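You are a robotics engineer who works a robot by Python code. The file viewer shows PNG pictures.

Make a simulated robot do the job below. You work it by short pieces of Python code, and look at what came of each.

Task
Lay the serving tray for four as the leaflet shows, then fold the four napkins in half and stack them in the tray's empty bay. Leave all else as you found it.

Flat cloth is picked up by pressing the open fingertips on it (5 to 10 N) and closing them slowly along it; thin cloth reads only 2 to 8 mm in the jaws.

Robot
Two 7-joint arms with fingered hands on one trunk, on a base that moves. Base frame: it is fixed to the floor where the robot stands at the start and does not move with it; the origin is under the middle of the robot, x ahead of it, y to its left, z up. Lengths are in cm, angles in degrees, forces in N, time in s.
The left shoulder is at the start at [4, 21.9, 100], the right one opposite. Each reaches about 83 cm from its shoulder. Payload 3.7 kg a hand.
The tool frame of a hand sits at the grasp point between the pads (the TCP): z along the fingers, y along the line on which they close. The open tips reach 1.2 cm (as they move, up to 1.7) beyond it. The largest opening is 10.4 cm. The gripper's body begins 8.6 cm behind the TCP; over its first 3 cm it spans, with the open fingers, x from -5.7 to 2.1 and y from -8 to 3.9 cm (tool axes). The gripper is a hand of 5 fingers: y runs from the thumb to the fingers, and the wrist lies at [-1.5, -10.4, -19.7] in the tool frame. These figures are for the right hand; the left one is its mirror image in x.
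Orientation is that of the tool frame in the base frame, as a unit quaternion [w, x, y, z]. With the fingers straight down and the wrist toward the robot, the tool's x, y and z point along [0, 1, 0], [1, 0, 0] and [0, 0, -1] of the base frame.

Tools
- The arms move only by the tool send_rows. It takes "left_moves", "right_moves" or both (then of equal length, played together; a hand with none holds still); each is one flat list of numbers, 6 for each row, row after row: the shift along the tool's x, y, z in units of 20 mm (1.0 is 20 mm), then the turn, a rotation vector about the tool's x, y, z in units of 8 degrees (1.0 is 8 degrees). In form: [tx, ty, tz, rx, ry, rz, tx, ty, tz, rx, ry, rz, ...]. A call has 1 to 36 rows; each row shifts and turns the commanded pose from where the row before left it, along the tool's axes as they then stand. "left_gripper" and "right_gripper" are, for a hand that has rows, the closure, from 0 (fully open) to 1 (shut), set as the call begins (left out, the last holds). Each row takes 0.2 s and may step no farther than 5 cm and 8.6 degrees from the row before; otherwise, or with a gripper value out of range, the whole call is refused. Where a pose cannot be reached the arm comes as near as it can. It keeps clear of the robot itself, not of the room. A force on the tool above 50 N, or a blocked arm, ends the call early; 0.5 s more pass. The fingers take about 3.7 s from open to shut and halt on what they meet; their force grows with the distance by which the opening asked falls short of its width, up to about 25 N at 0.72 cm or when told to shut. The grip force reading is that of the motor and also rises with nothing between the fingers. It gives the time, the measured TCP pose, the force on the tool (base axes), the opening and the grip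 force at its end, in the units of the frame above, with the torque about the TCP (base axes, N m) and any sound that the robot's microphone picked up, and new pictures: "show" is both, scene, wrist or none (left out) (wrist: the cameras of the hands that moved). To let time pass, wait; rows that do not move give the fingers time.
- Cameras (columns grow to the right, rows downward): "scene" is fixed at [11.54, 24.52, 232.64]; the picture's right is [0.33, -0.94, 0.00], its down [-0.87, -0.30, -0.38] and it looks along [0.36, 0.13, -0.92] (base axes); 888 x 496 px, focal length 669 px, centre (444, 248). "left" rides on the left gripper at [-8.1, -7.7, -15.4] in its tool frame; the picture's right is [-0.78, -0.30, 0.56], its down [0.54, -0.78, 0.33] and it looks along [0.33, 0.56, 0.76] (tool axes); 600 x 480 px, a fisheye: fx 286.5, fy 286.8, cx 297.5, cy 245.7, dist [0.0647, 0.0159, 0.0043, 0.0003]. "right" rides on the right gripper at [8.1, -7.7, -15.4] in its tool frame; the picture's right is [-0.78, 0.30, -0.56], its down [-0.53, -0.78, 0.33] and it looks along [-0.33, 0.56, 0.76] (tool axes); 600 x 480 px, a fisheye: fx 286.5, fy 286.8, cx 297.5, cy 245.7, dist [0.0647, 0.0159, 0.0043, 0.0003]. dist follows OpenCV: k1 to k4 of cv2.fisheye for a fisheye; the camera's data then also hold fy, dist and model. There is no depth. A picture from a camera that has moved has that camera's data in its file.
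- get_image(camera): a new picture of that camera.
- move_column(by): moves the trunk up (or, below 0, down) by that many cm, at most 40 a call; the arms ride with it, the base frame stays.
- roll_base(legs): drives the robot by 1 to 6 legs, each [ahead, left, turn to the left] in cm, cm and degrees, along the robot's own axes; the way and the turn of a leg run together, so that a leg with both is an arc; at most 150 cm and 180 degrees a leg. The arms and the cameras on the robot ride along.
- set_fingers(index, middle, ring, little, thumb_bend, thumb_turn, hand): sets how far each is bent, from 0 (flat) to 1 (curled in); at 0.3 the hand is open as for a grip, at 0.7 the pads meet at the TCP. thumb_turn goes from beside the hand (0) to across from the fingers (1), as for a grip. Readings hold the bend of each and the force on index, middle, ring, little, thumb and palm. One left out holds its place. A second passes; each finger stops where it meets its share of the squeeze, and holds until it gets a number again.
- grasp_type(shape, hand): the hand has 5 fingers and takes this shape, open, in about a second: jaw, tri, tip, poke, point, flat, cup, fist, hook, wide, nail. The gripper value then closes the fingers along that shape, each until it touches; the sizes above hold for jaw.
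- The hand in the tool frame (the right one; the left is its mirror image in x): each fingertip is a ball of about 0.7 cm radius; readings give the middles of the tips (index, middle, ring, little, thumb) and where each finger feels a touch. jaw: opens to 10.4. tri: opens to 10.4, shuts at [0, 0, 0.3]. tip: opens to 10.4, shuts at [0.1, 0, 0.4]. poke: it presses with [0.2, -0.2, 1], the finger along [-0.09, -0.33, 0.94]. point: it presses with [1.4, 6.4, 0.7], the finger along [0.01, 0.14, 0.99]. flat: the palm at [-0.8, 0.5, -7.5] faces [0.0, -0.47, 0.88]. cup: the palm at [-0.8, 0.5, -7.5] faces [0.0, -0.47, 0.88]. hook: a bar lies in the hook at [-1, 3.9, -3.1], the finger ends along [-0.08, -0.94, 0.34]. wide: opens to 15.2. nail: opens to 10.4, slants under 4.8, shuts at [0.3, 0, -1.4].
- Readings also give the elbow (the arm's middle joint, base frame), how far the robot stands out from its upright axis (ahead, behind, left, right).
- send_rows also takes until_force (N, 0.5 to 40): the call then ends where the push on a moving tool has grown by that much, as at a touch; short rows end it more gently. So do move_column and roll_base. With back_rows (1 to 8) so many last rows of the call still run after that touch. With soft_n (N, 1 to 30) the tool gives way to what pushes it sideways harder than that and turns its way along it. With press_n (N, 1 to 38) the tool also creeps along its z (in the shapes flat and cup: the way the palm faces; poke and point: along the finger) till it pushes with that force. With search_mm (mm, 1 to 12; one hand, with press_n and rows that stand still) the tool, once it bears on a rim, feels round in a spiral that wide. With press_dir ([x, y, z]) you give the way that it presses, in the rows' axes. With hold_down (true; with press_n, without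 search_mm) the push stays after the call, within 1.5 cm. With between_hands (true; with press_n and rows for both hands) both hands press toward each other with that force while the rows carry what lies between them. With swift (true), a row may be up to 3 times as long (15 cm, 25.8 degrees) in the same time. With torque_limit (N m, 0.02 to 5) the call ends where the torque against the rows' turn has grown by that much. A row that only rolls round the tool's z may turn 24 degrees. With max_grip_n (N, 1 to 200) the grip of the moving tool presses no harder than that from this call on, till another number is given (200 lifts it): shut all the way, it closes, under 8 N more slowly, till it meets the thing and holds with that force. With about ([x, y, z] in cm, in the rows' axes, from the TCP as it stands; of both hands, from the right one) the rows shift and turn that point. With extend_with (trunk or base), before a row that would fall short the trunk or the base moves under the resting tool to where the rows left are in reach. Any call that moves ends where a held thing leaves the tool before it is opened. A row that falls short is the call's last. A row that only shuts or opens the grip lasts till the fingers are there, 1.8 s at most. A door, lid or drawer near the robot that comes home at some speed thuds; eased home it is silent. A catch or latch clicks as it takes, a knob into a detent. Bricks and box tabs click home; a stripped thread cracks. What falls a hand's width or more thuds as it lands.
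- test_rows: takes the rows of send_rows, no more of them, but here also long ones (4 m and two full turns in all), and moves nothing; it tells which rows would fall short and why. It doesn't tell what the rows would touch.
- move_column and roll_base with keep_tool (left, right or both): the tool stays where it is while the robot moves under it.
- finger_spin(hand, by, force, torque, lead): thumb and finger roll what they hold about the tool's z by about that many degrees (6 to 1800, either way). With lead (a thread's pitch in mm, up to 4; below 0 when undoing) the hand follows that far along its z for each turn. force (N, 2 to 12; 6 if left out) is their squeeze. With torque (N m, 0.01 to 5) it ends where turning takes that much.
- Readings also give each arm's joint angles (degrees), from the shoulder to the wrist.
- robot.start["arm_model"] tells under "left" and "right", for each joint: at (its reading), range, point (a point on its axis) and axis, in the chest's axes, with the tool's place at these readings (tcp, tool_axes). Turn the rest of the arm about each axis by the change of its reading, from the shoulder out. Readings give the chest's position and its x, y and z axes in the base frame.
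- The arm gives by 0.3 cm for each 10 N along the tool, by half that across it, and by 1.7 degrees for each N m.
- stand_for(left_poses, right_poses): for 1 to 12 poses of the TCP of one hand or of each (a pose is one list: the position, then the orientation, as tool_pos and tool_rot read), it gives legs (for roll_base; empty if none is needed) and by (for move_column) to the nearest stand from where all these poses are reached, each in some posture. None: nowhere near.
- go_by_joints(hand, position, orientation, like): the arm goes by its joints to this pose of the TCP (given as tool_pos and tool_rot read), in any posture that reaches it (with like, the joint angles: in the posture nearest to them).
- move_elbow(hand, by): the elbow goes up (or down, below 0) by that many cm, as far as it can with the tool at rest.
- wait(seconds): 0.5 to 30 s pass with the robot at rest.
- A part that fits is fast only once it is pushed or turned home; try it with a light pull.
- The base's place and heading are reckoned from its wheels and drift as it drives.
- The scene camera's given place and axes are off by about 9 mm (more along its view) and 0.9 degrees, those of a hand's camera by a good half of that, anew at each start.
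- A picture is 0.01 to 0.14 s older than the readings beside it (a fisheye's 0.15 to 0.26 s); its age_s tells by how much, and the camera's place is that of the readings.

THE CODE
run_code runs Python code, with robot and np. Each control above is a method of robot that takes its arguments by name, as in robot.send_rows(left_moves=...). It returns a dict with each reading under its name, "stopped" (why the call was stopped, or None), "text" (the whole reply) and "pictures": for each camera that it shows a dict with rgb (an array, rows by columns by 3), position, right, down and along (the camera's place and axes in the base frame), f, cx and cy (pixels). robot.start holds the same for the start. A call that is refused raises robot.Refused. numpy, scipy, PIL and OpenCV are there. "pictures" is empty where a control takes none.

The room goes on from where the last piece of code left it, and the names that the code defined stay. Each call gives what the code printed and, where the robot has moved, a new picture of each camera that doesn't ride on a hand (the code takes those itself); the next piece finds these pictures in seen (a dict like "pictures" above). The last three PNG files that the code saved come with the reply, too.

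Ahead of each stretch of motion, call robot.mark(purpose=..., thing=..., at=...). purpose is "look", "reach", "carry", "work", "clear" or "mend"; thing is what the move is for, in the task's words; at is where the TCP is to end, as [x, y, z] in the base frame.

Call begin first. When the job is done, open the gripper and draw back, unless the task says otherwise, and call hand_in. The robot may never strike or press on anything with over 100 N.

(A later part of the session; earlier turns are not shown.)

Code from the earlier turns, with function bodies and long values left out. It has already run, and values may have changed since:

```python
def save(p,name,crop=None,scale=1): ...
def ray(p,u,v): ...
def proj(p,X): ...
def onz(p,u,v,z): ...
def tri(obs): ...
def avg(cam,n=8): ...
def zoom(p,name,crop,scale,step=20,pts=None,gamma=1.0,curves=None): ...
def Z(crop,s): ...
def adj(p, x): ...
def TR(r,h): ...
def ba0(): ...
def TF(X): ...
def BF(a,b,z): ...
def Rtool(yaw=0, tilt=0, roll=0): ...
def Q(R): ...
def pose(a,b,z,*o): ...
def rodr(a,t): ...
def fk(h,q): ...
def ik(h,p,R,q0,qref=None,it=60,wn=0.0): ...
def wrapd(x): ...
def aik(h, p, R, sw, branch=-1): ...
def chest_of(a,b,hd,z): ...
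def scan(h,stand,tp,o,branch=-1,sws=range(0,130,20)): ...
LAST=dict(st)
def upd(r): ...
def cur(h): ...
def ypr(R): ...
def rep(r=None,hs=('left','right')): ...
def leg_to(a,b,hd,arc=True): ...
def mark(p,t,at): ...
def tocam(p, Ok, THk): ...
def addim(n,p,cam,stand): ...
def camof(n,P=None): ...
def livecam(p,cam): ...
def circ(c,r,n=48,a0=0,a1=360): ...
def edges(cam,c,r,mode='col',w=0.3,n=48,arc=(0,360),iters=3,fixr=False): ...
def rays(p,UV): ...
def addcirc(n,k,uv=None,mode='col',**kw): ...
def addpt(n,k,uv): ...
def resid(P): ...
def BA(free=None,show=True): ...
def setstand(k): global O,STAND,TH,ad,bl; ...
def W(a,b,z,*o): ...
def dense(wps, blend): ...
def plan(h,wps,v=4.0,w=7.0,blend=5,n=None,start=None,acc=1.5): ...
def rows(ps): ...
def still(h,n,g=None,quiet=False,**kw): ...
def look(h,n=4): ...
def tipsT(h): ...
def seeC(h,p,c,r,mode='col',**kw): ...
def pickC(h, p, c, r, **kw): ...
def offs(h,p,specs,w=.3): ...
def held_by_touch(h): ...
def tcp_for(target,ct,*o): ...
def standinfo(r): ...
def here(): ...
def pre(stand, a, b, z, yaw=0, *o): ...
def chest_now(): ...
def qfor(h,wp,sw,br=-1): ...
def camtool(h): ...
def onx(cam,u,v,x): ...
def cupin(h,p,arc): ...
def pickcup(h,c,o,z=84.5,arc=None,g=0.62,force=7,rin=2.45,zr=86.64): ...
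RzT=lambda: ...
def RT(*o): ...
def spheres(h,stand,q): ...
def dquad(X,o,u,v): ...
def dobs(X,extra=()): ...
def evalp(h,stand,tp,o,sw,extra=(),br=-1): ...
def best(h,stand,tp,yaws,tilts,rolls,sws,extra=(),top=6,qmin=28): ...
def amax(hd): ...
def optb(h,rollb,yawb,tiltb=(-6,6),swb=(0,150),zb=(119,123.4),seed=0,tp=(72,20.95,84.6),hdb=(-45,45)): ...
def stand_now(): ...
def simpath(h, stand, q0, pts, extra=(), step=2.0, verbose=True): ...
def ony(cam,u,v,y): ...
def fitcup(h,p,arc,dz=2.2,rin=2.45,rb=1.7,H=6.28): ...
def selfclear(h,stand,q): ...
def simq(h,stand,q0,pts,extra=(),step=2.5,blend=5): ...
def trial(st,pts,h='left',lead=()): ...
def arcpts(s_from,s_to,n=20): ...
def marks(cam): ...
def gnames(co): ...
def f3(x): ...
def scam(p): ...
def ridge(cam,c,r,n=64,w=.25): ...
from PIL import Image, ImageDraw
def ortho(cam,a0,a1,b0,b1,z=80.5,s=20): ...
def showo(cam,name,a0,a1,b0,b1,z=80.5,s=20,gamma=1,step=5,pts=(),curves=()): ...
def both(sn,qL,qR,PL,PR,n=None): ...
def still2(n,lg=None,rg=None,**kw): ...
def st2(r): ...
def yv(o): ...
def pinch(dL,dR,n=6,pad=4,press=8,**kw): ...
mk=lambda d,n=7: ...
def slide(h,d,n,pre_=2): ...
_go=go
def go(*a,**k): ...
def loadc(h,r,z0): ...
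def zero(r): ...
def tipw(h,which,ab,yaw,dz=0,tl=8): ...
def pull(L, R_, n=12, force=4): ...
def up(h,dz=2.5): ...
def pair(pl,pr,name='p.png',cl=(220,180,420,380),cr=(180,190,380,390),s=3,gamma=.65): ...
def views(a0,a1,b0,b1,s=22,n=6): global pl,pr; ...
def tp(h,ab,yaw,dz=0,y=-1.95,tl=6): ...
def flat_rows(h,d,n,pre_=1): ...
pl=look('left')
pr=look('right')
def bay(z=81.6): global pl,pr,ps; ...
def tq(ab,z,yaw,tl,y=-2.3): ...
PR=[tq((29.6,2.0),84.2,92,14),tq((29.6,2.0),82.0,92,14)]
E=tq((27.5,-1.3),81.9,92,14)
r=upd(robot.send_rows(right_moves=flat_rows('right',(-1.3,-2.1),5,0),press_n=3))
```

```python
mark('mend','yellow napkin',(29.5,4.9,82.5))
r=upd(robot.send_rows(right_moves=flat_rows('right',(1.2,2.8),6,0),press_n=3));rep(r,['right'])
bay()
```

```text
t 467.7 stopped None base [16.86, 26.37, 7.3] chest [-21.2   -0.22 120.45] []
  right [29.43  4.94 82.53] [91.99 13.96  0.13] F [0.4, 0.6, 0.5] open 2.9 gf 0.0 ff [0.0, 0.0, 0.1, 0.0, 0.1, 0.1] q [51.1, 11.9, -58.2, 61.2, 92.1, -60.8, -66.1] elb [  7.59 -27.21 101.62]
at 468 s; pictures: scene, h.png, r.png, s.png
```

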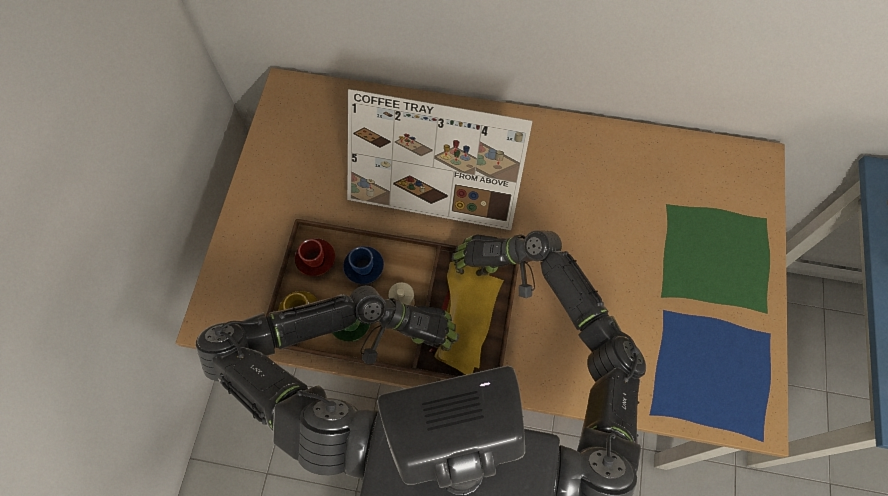

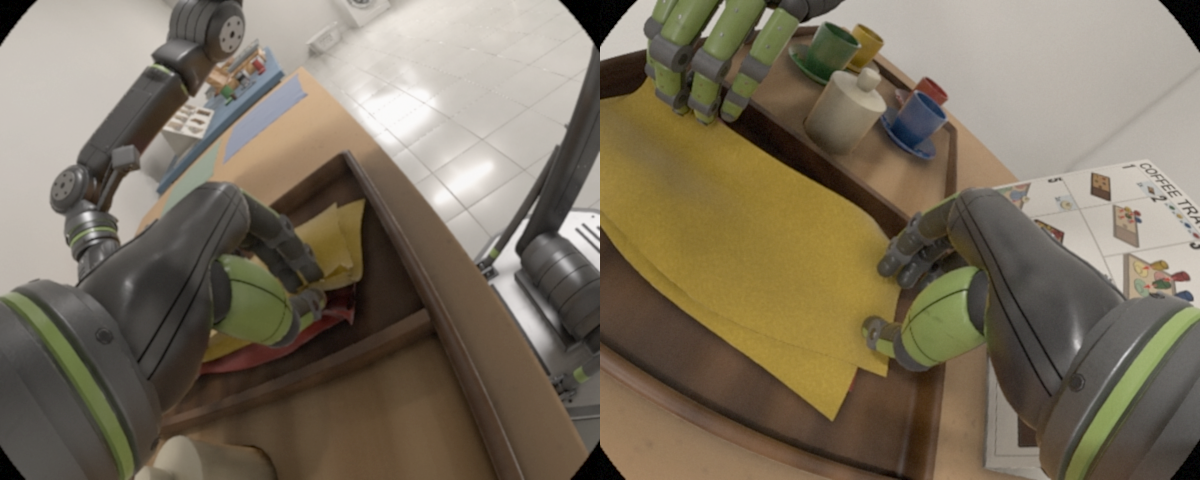

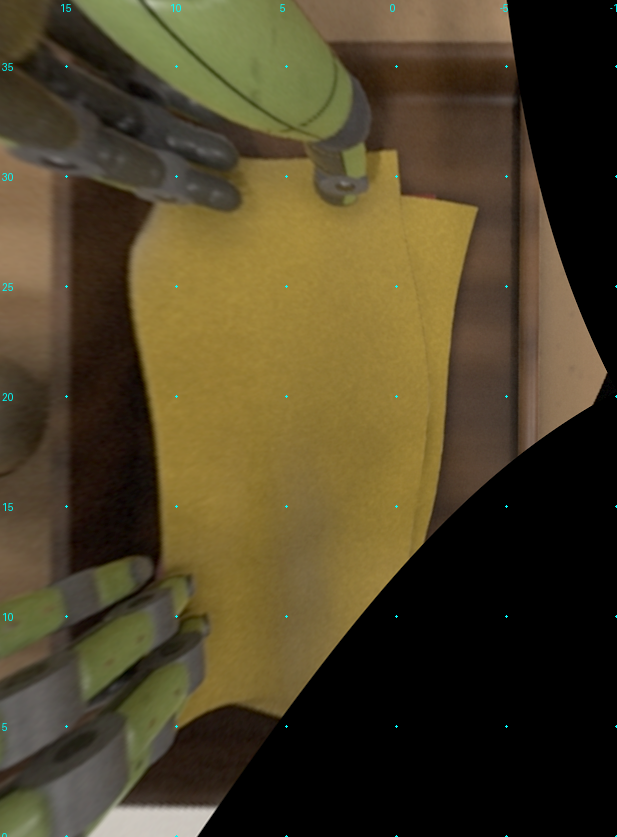

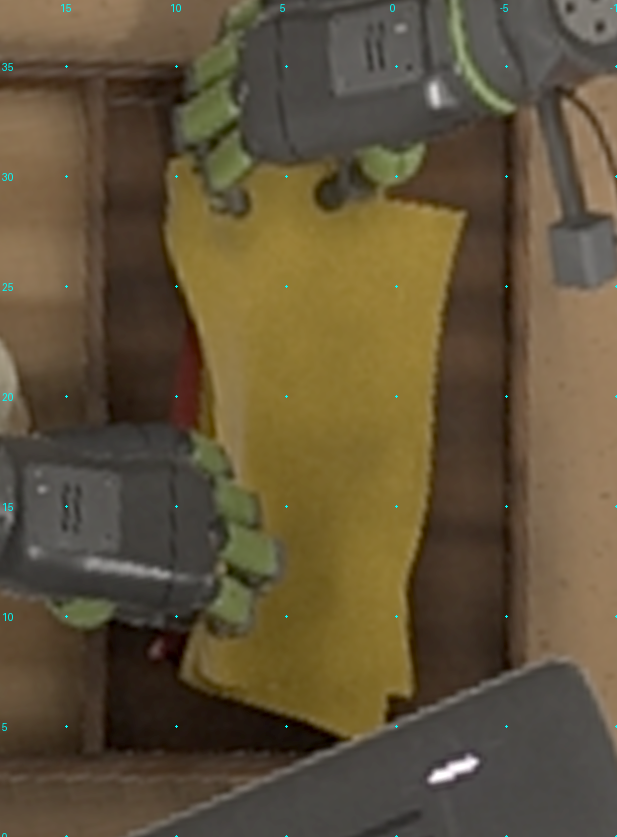

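```python
yw=110
PR=[(29.4,4.9,83.6,94,14,0),tq((30.9,1.45),83.0,yw,14),tq((30.9,1.45),81.8,yw,14)];E=tq((30.0,-2.0),81.75,yw,14);print(np.round(PR,1),np.round(E,1))
both(stand_now(),LAST['left_joint angles'],LAST['right_joint angles'],[(10.34,9.24,83.75,-90,15,0),(10.34,9.25,83.75,-90,15,0)],[(29.43,4.94,82.53,92,14,0)]+PR+[E])
go(right=[W(*p) for p in PR+[E]],dry=True,blend=1)
p,R=W(*PR[-1]);print(np.round([TF(p+R@np.array(t)) for t in LAST['right_fingertips']],1))
```

```text
[[ 29.4   4.9  83.6  94.   14.    0. ]
 [ 30.2   3.5  83.8 110.   14.    0. ]
 [ 30.2   3.5  82.6 110.   14.    0. ]] [ 29.3   0.   82.6 110.   14.    0. ]
   L q[43, 59, -76, 116, 99, -38, -57] marg 28 err 0.0 self 10.6 dq 0 
   R q[56, 10, -57, 46, 100, -79, -90] marg 27 err 0.0 self 15.9 dq 7 arms 10.2
6 every row is in reach
[[28.9  5.2 82.8]
 [30.4  6.  82.7]
 [32.1  6.4 83.2]
 [33.5  6.9 84.4]
 [30.8  1.5 81.8]]
at 468 s; pictures: scene
```

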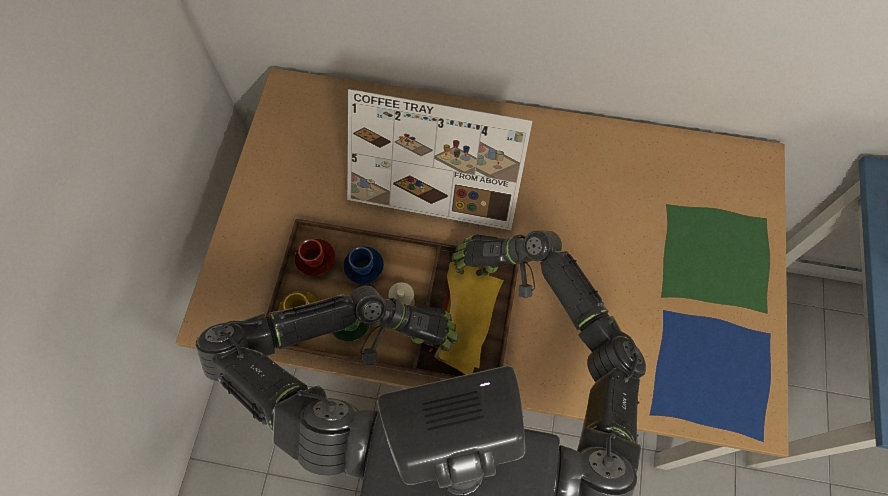

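```python
mark('work','yellow napkin',(29.3,0,82.5))
r=go(right=[W(*p) for p in PR],v=1.6,w=6,acc=.5,blend=.8,quiet=True)
r=upd(robot.send_rows(right_moves=[0.]*18,press_n=3));rep(r,['right']);print(r['right_touch'])
pr=look('right');showo(livecam(pr,'R'),'r.png',22,36,-8,12,z=81.0,s=40,gamma=.7,step=2,pts=[TF(cur('right')[0]+cur('right')[1]@np.array(r['right_fingertips'][4]))])
```

```text
t 470.4 stopped None base [16.86, 26.37, 7.3] chest [-21.21  -0.19 120.46] []
  right [30.23  3.51 82.37] [110.28  14.04  -0.14] F [0.8, 0.1, 3.6] open 2.83 gf 0.0 ff [0.0, 0.1, 0.1, 0.0, 0.0, 0.0] q [59.0, 2.1, -56.4, 35.1, 99.1, -79.0, -93.1] elb [ 10.31 -21.74 105.11]
Traceback (most recent call last):
  File "code221", line 3, in <module>
    r=upd(robot.send_rows(right_moves=[0.]*18,press_n=3));rep(r,['right']);print(r['right_touch'])
                                                                                 ~^^^^^^^^^^^^^^^
KeyError: 'right_touch'
at 470 s; pictures: scene
```

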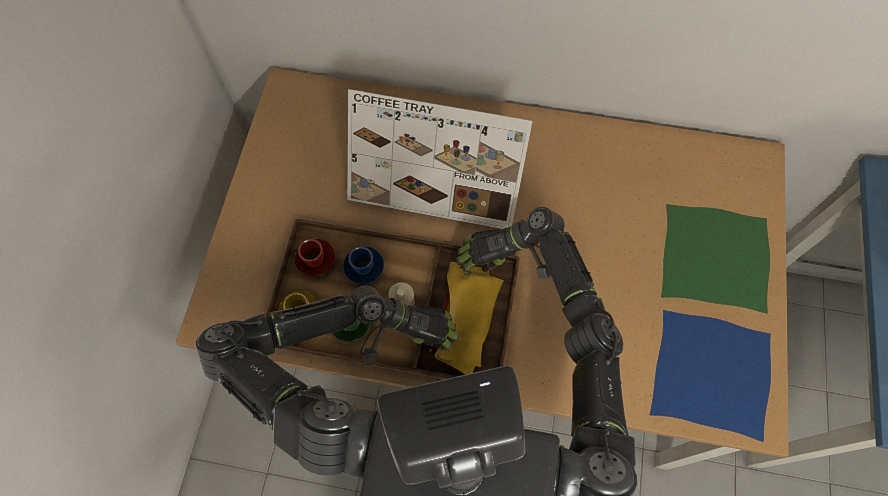

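```python
pr=look('right');showo(livecam(pr,'R'),'r.png',22,36,-8,12,z=81.0,s=40,gamma=.7,step=2,pts=[TF(cur('right')[0]+cur('right')[1]@np.array(r['right_fingertips'][4]))])
```

```text
at 470 s; pictures: r.png
```

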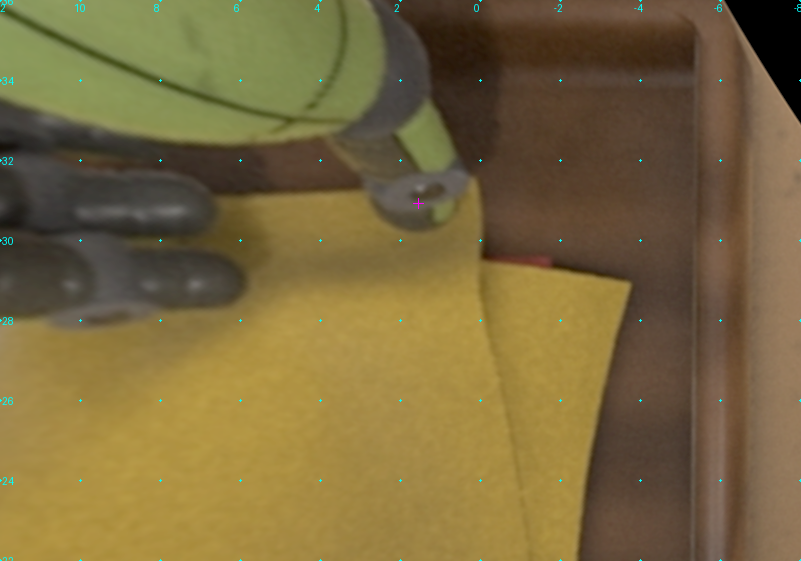

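```python
r=upd(robot.send_rows(right_moves=flat_rows('right',(-.6,-3.5),8,0),press_n=3));rep(r,['right'])
bay(81.2)
```

```text
t 472.5 stopped None base [16.85, 26.37, 7.3] chest [-21.24  -0.18 120.44] []
  right [29.57  0.33 82.38] [110.28  14.15  -0.17] F [-0.3, 2.2, 6.1] open 2.9 gf 0.1 ff [0.0, 0.0, 0.1, 0.0, 0.2, 0.0] q [56.5, 8.1, -55.4, 42.9, 99.0, -80.2, -91.4] elb [  9.47 -25.15 103.98]
at 473 s; pictures: scene, h.png, r.png, s.png
```

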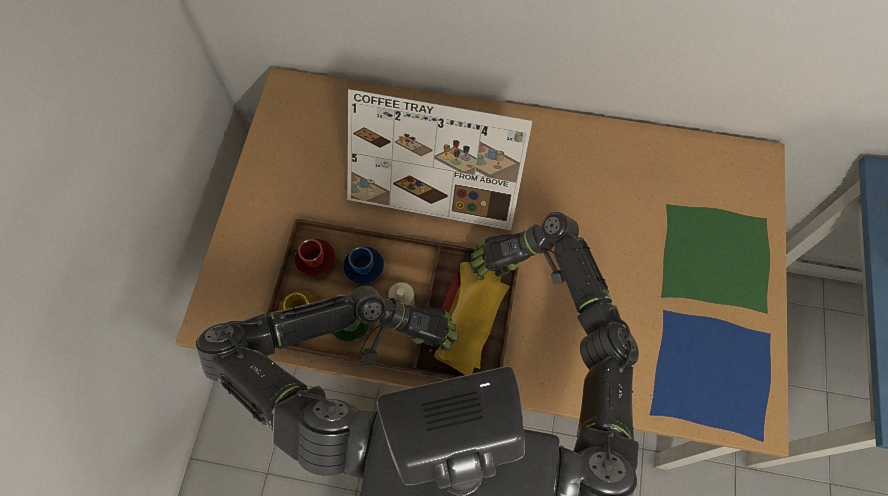

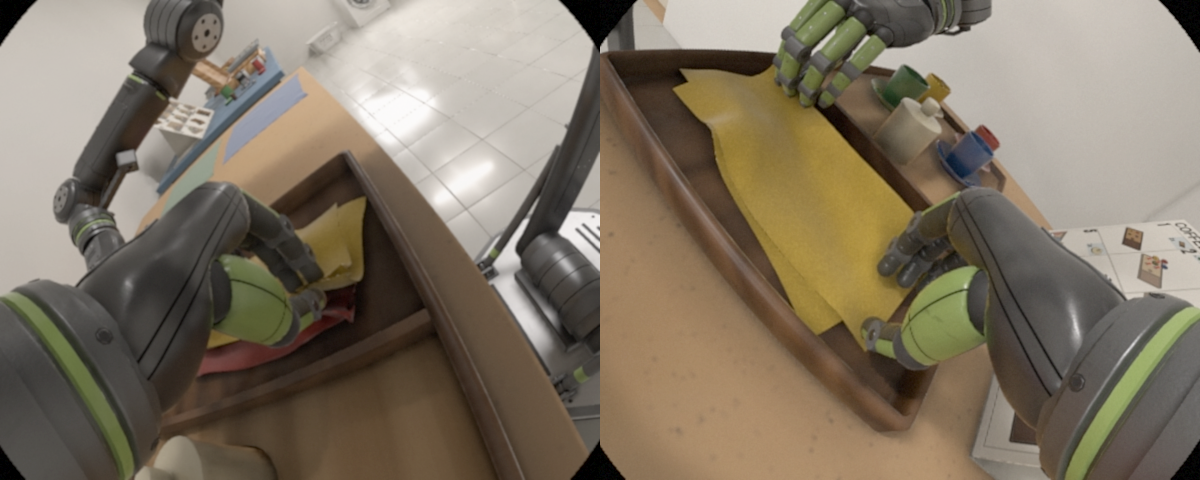

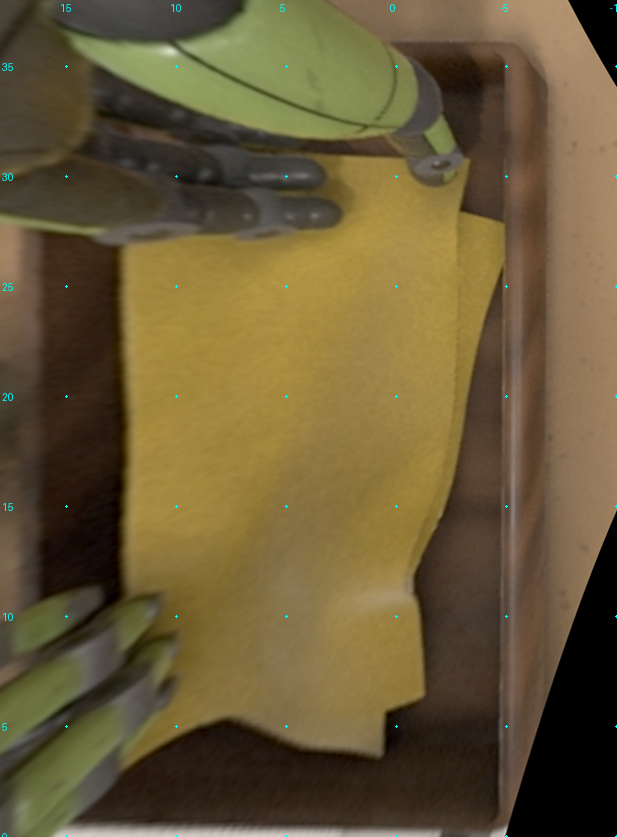

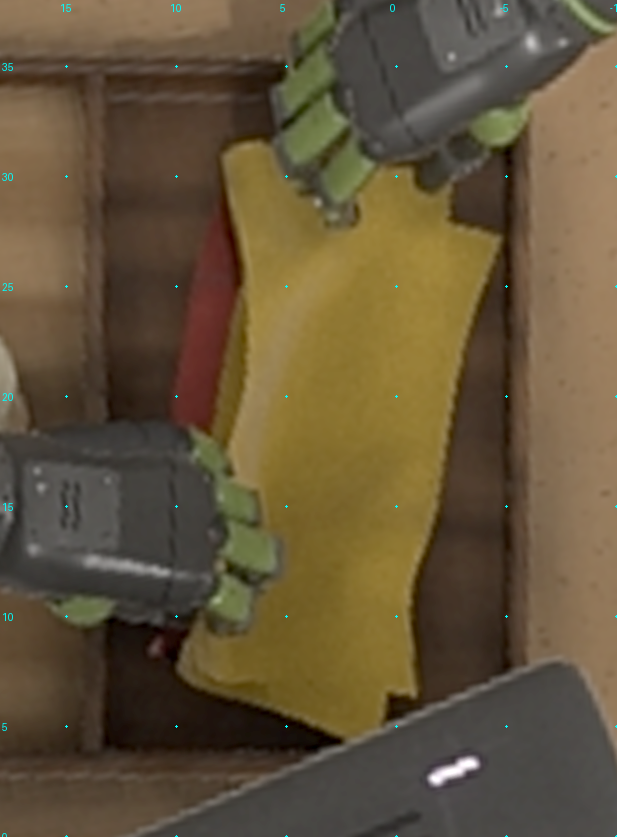

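```python
r=upd(robot.send_rows(right_moves=flat_rows('right',(-2.0,-.2),5,0),press_n=3));rep(r,['right'])
bay(81.2)
```

```text
t 474.3 stopped None base [16.86, 26.37, 7.3] chest [-21.18  -0.25 120.46] []
  right [27.59 -0.1  82.45] [110.26  13.96  -0.  ] F [0.6, 0.4, 1.5] open 2.97 gf 0.2 ff [0.0, 0.0, 0.1, 0.0, 0.0, 0.1] q [53.1, 12.4, -55.4, 53.4, 98.2, -78.9, -86.3] elb [  8.25 -27.52 102.58]
at 474 s; pictures: scene, h.png, r.png, s.png
```

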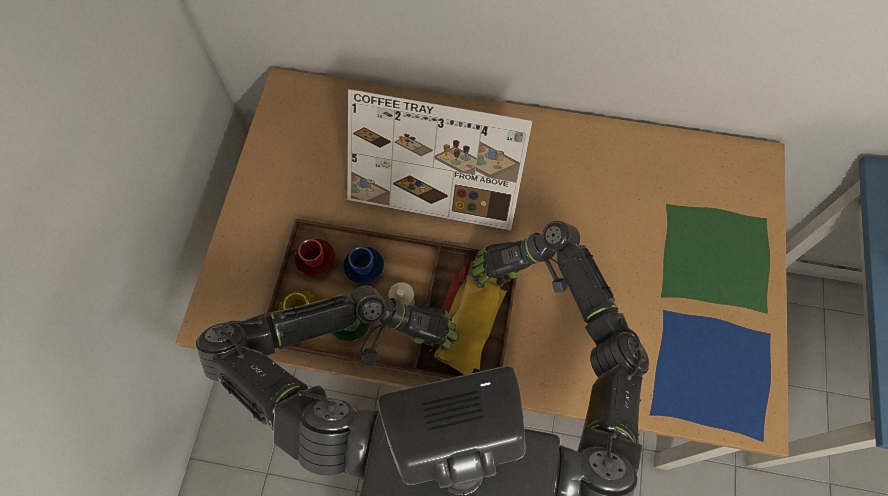

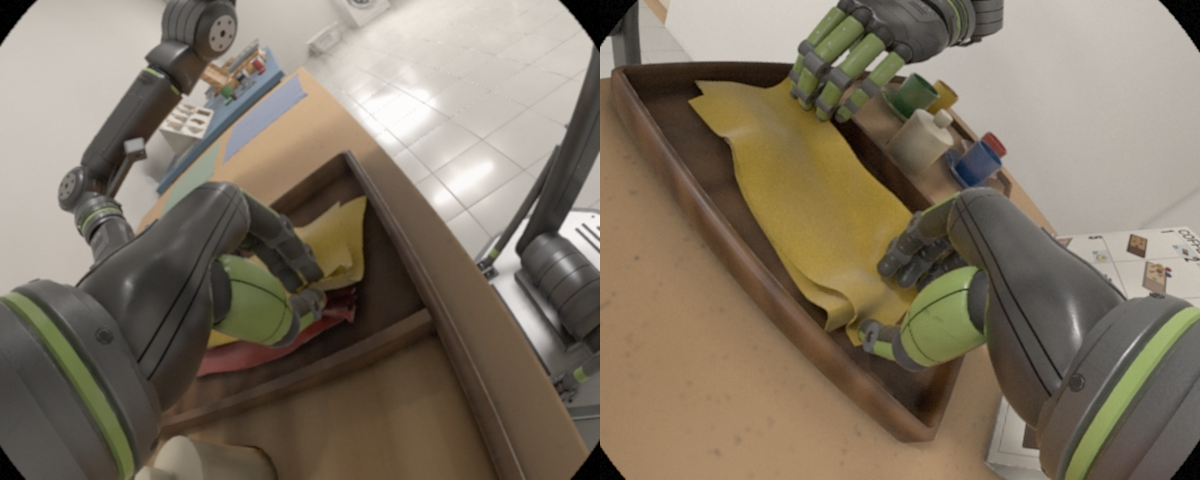

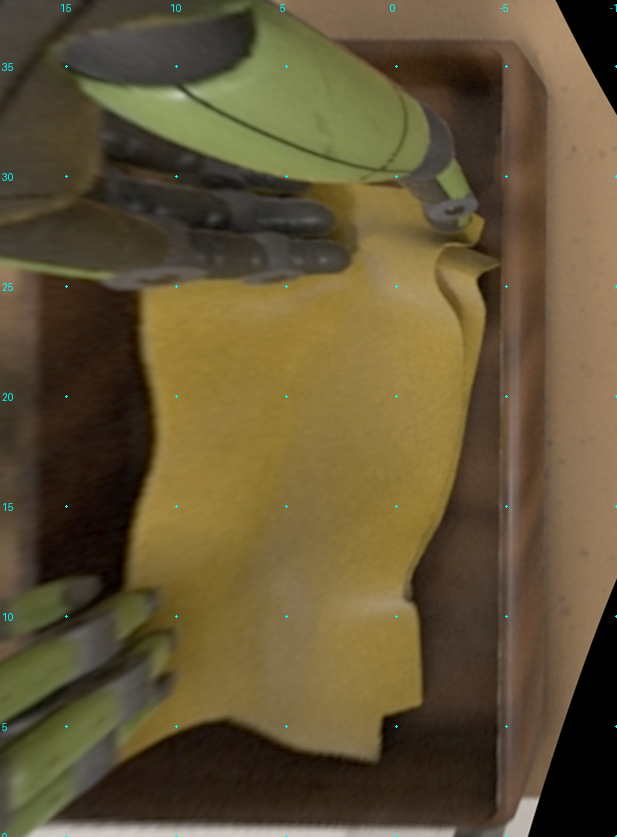

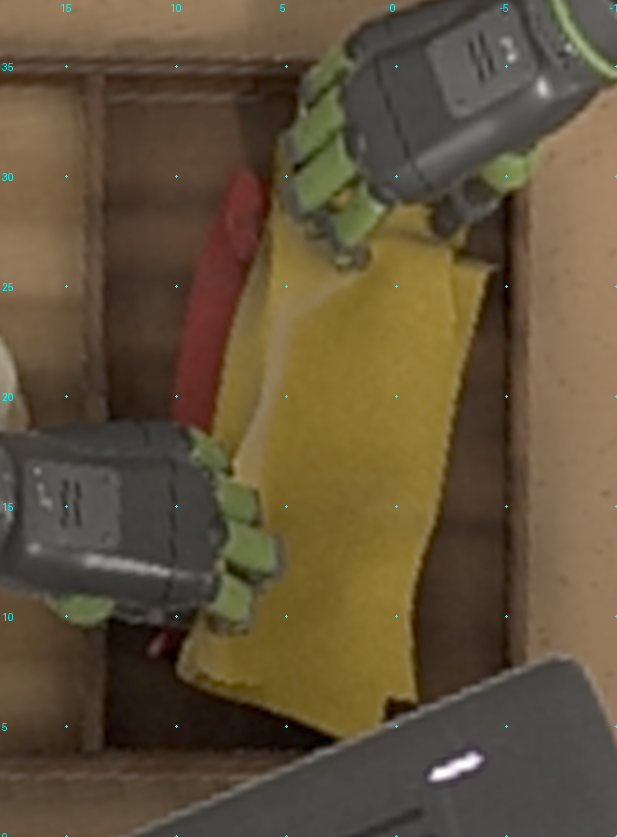

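```python
def tips_at(h,pose):
    p,R=W(*pose);return np.round([TF(p+R@np.array(t)) for t in LAST[h+'_fingertips']],1)
for rl in(10,-10):
    o=(108,-7,rl);p=tcp_for([27.3,2.2,81.9],np.array([.6,2.15,.4]),*o);print(rl,np.round(p,1),tips_at('right',(*p,*o)).tolist())
```

```text
10 [28.6  0.4 82.4] [[27.3, 2.1, 81.9], [28.9, 2.7, 81.5], [30.6, 3.3, 81.7], [32.0, 4.1, 82.5], [29.1, -1.9, 82.5]]
-10 [28.4  0.4 82.7] [[27.3, 2.1, 81.9], [28.9, 2.8, 82.1], [30.4, 3.4, 82.9], [31.4, 4.2, 84.2], [29.1, -1.9, 82.6]]
at 474 s; pictures: none, as the robot has not moved
```

```python
o=(106,-7,-10);p=tcp_for([27.3,2.2,82.0],np.array([.6,2.15,.4]),*o)
PR=[(27.8,0,84.0,109,10,-2),(p[0],p[1],p[2]+1.4,*o),(*p,*o)];E=(p[0]+2,p[1]+2.6,p[2],*o)
both(stand_now(),LAST['left_joint angles'],LAST['right_joint angles'],[(10.34,9.24,83.75,-90,15,0),(10.34,9.25,83.75,-90,15,0)],[(27.59,-.1,82.45,110,14,0)]+PR+[E])
go(right=[W(*p) for p in PR+[E]],dry=True,blend=1)
mark('mend','yellow napkin',E[:3])
r=go(right=[W(*p) for p in PR],v=1.6,w=6,acc=.5,blend=.8,quiet=True)
r=upd(robot.send_rows(right_moves=[0.]*18,press_n=3));rep(r,['right'])
bay(81.2)
```

```text
L q[43, 59, -76, 117, 99, -38, -57] marg 27 err 0.0 self 10.6 dq 0 
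   R q[58, 10, -66, 65, 76, -68, -66] marg 33 err 0.0 self 16.8 dq 7 arms 8.4
7 every row is in reach
t 477.2 stopped None base [16.86, 26.37, 7.3] chest [-21.18  -0.24 120.46] []
  right [28.4   0.33 82.29] [105.83  -6.89 -10.09] F [0.1, 0.8, 1.0] open 2.87 gf 0.2 ff [0.0, 0.0, 0.1, 0.0, 0.0, 0.0] q [54.8, 16.1, -65.3, 74.1, 75.4, -68.5, -63.8] elb [  8.34 -29.35 103.3 ]
at 478 s; pictures: scene, h.png, r.png, s.png
```

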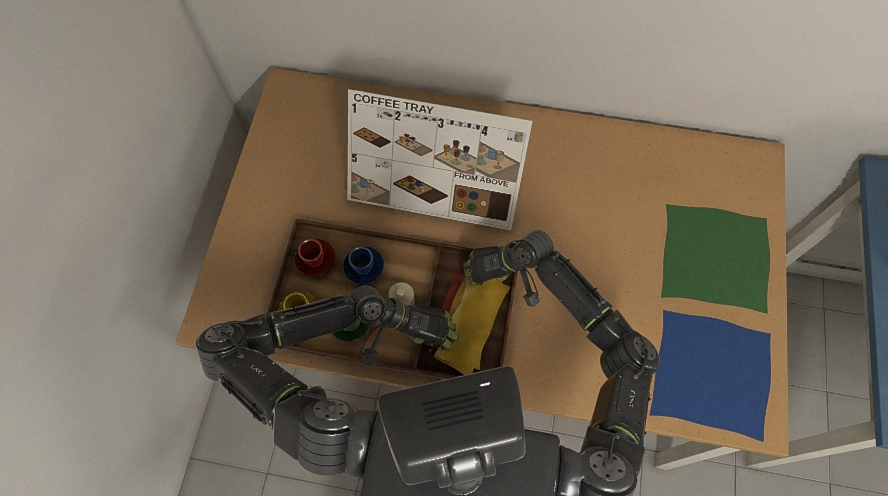

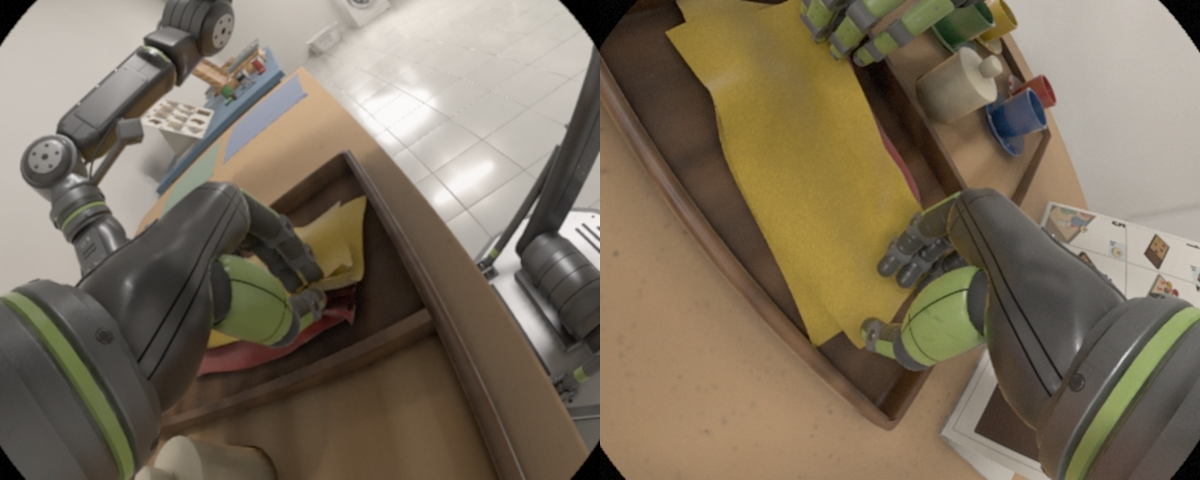

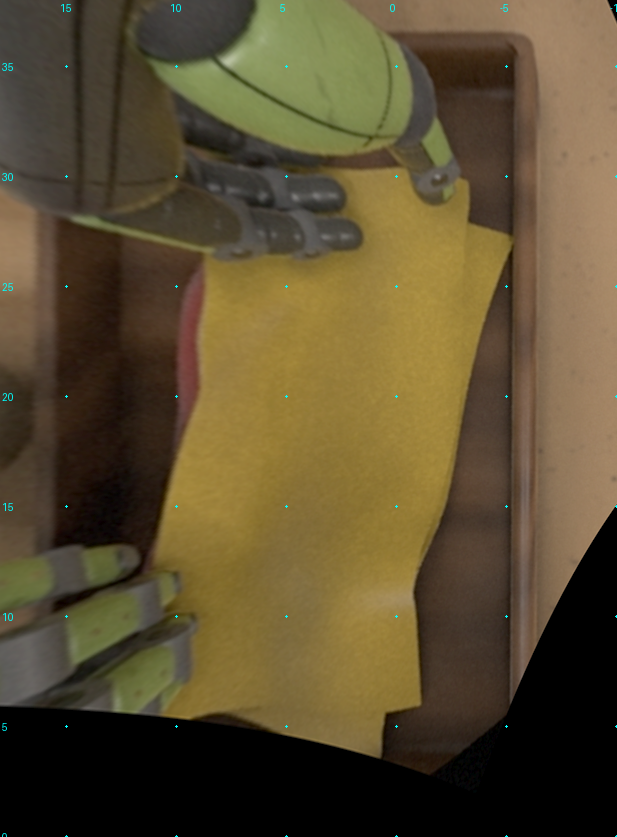

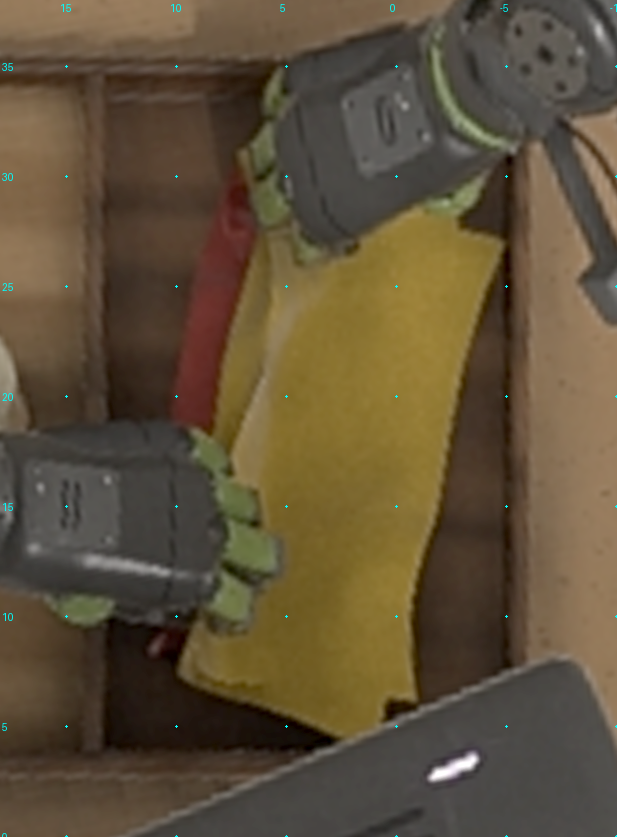

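```python
r=upd(robot.send_rows(right_moves=flat_rows('right',(1.0,2.8),7,1),press_n=3.5));rep(r,['right'])
bay(81.2)
```

```text
t 479.8 stopped None base [16.86, 26.37, 7.3] chest [-21.23  -0.24 120.46] []
  right [29.42  3.11 82.24] [105.84  -6.67 -10.13] F [0.0, -0.8, 4.1] open 2.87 gf 0.0 ff [0.1, 0.0, 0.0, 0.0, 0.1, 0.0] q [56.2, 10.7, -65.6, 67.7, 75.0, -67.9, -64.8] elb [  9.09 -26.44 103.69]
at 480 s; pictures: scene, h.png, r.png, s.png
```

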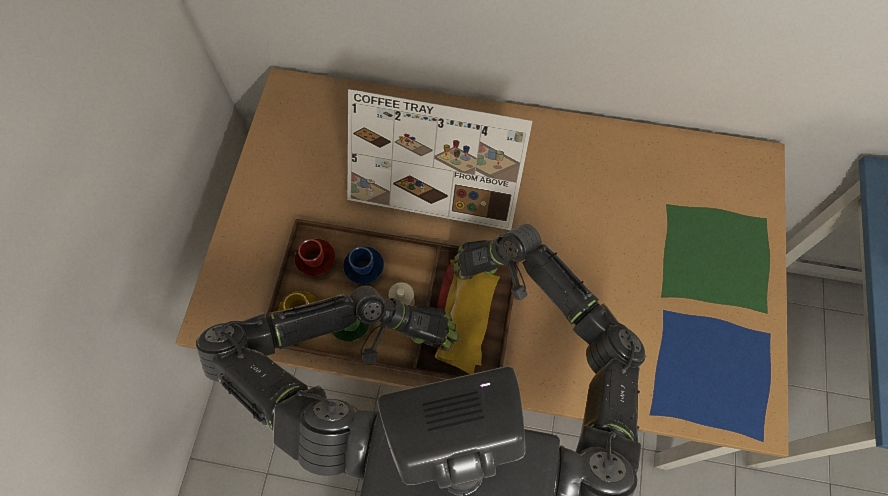

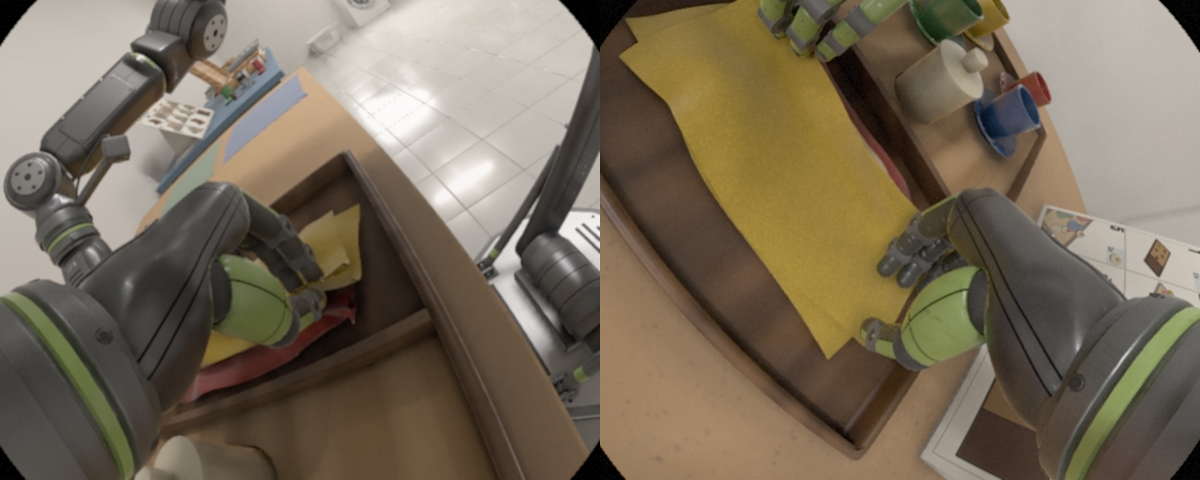

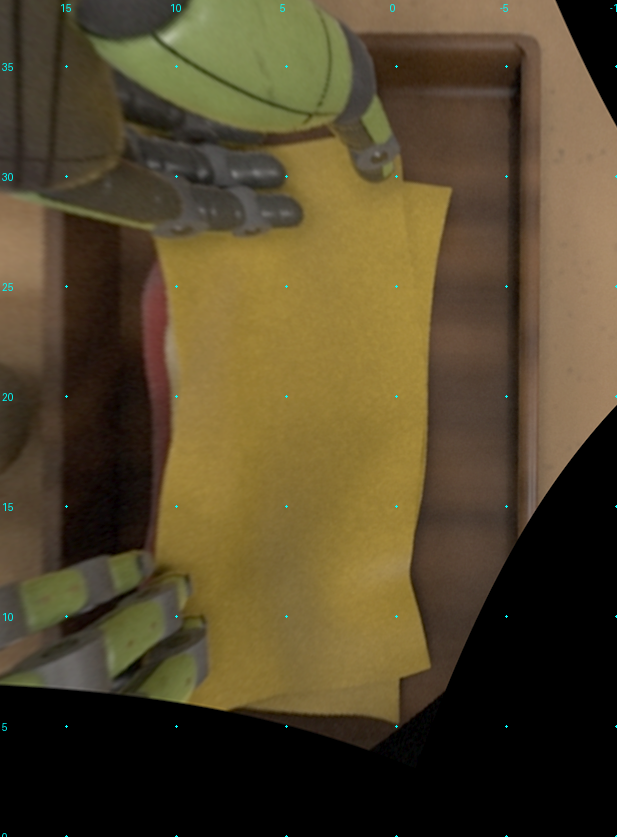

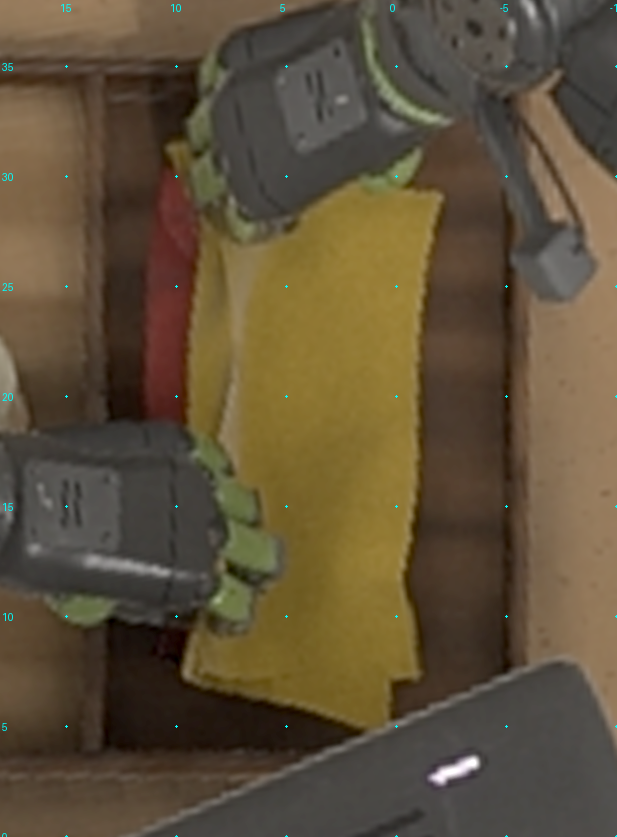

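```python
mark('clear','yellow napkin',(11,7,91))
r=_go(left=[W(10.35,9.3,83.75,-90,15,0)],lg=.72,n=1,pad=1,quiet=True,max_grip_n=6.5)
r=_go(left=[W(10.4,10.2,86,-90,12,0),W(10,6,91,-90,4,0)],right=[W(29.2,3.1,85.5,104,-6,-8),W(27,1,91,94,-2,-2)],v=2.2,acc=.6,blend=2)
bay(81.8)
im=Image.fromarray(np.asarray(robot.start['pictures']['scene']['rgb']).astype(np.uint8));im.save('st.png');print([l for l in robot.start['text'].split('\n') if 'stands out' in l])
```

```text
t 482.9 stopped None base [16.85, 26.37, 7.3] chest [-21.15  -0.27 120.46] []
  left [10.15  6.01 91.03] [-89.67   4.13  -0.16] F [-0.2, 0.0, -0.3] open 2.94 gf 0.1 ff [0.0, 0.0, 0.1, 0.1, 0.0, 0.1] q [57.6, 51.5, -75.6, 127.0, 81.3, -53.5, -21.4] elb [  0.9   45.12 109.59]
  right [27.01  0.99 90.83] [93.96 -2.39 -2.07] F [0.3, 0.7, -0.5] open 2.8 gf 0.1 ff [0.0, 0.0, 0.0, 0.0, 0.0, 0.0] q [58.8, 17.8, -59.4, 82.5, 78.4, -75.9, -42.4] elb [  9.3  -30.39 105.48]
['stands out: [43.0, 42.0, 60.0, 41.0]']
at 483 s; pictures: scene, r.png, s.png, st.png
```

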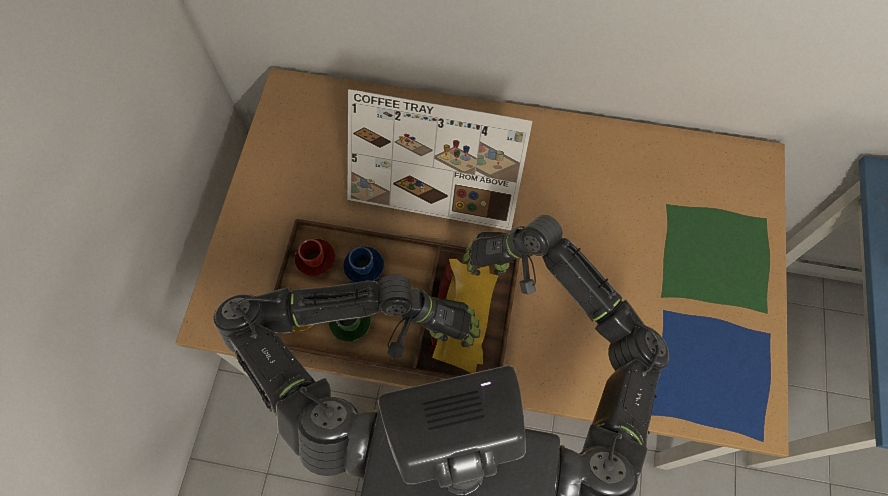

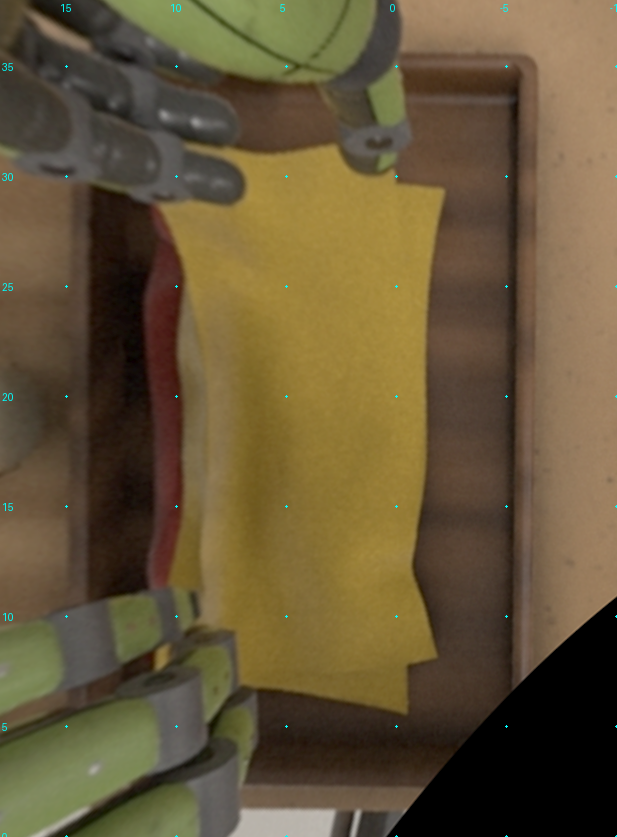

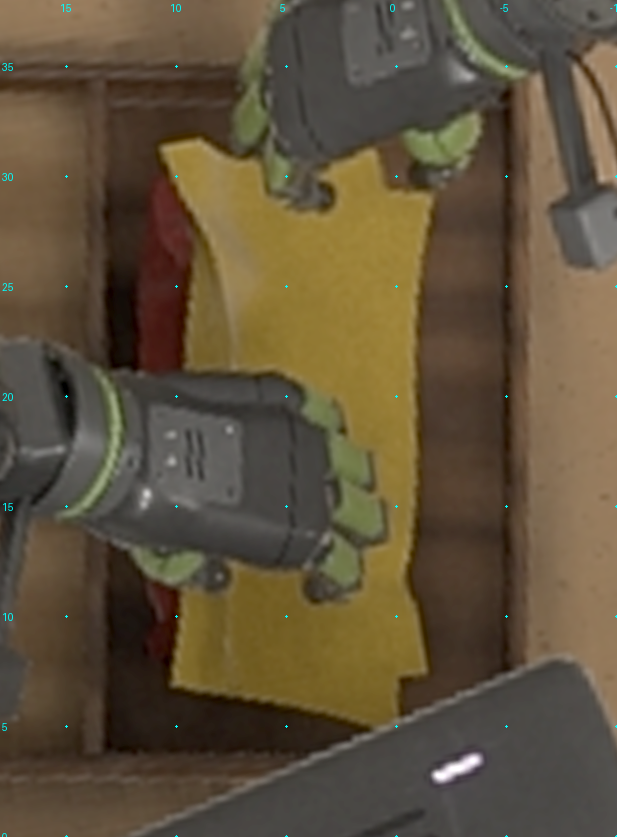

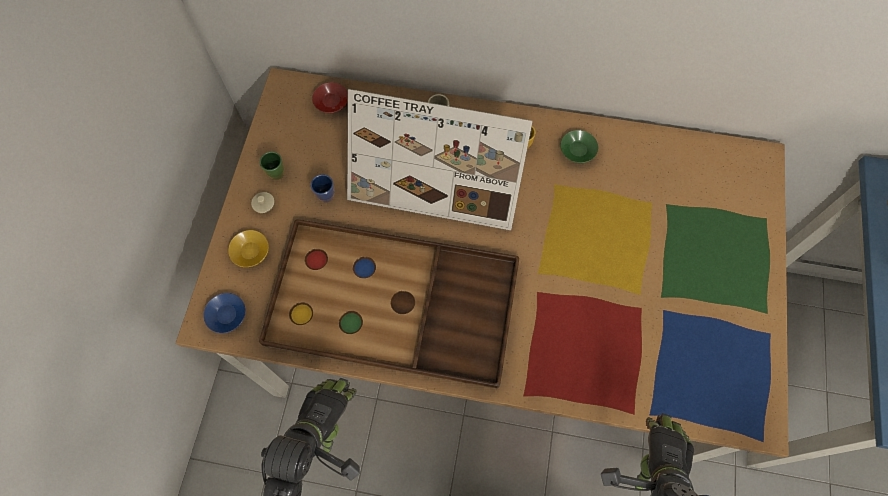

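```python
showo(livecam(pl,'L'),'l.png',-60,25,-50,45,z=12,s=8,gamma=.8,step=10,pts=[(here()[0],here()[1])])
print(here(),LAST['stands out'])
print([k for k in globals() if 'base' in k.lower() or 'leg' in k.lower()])
```

```text
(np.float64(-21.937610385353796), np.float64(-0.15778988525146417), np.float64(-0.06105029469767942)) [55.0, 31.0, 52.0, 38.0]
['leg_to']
at 483 s; pictures: l.png
```

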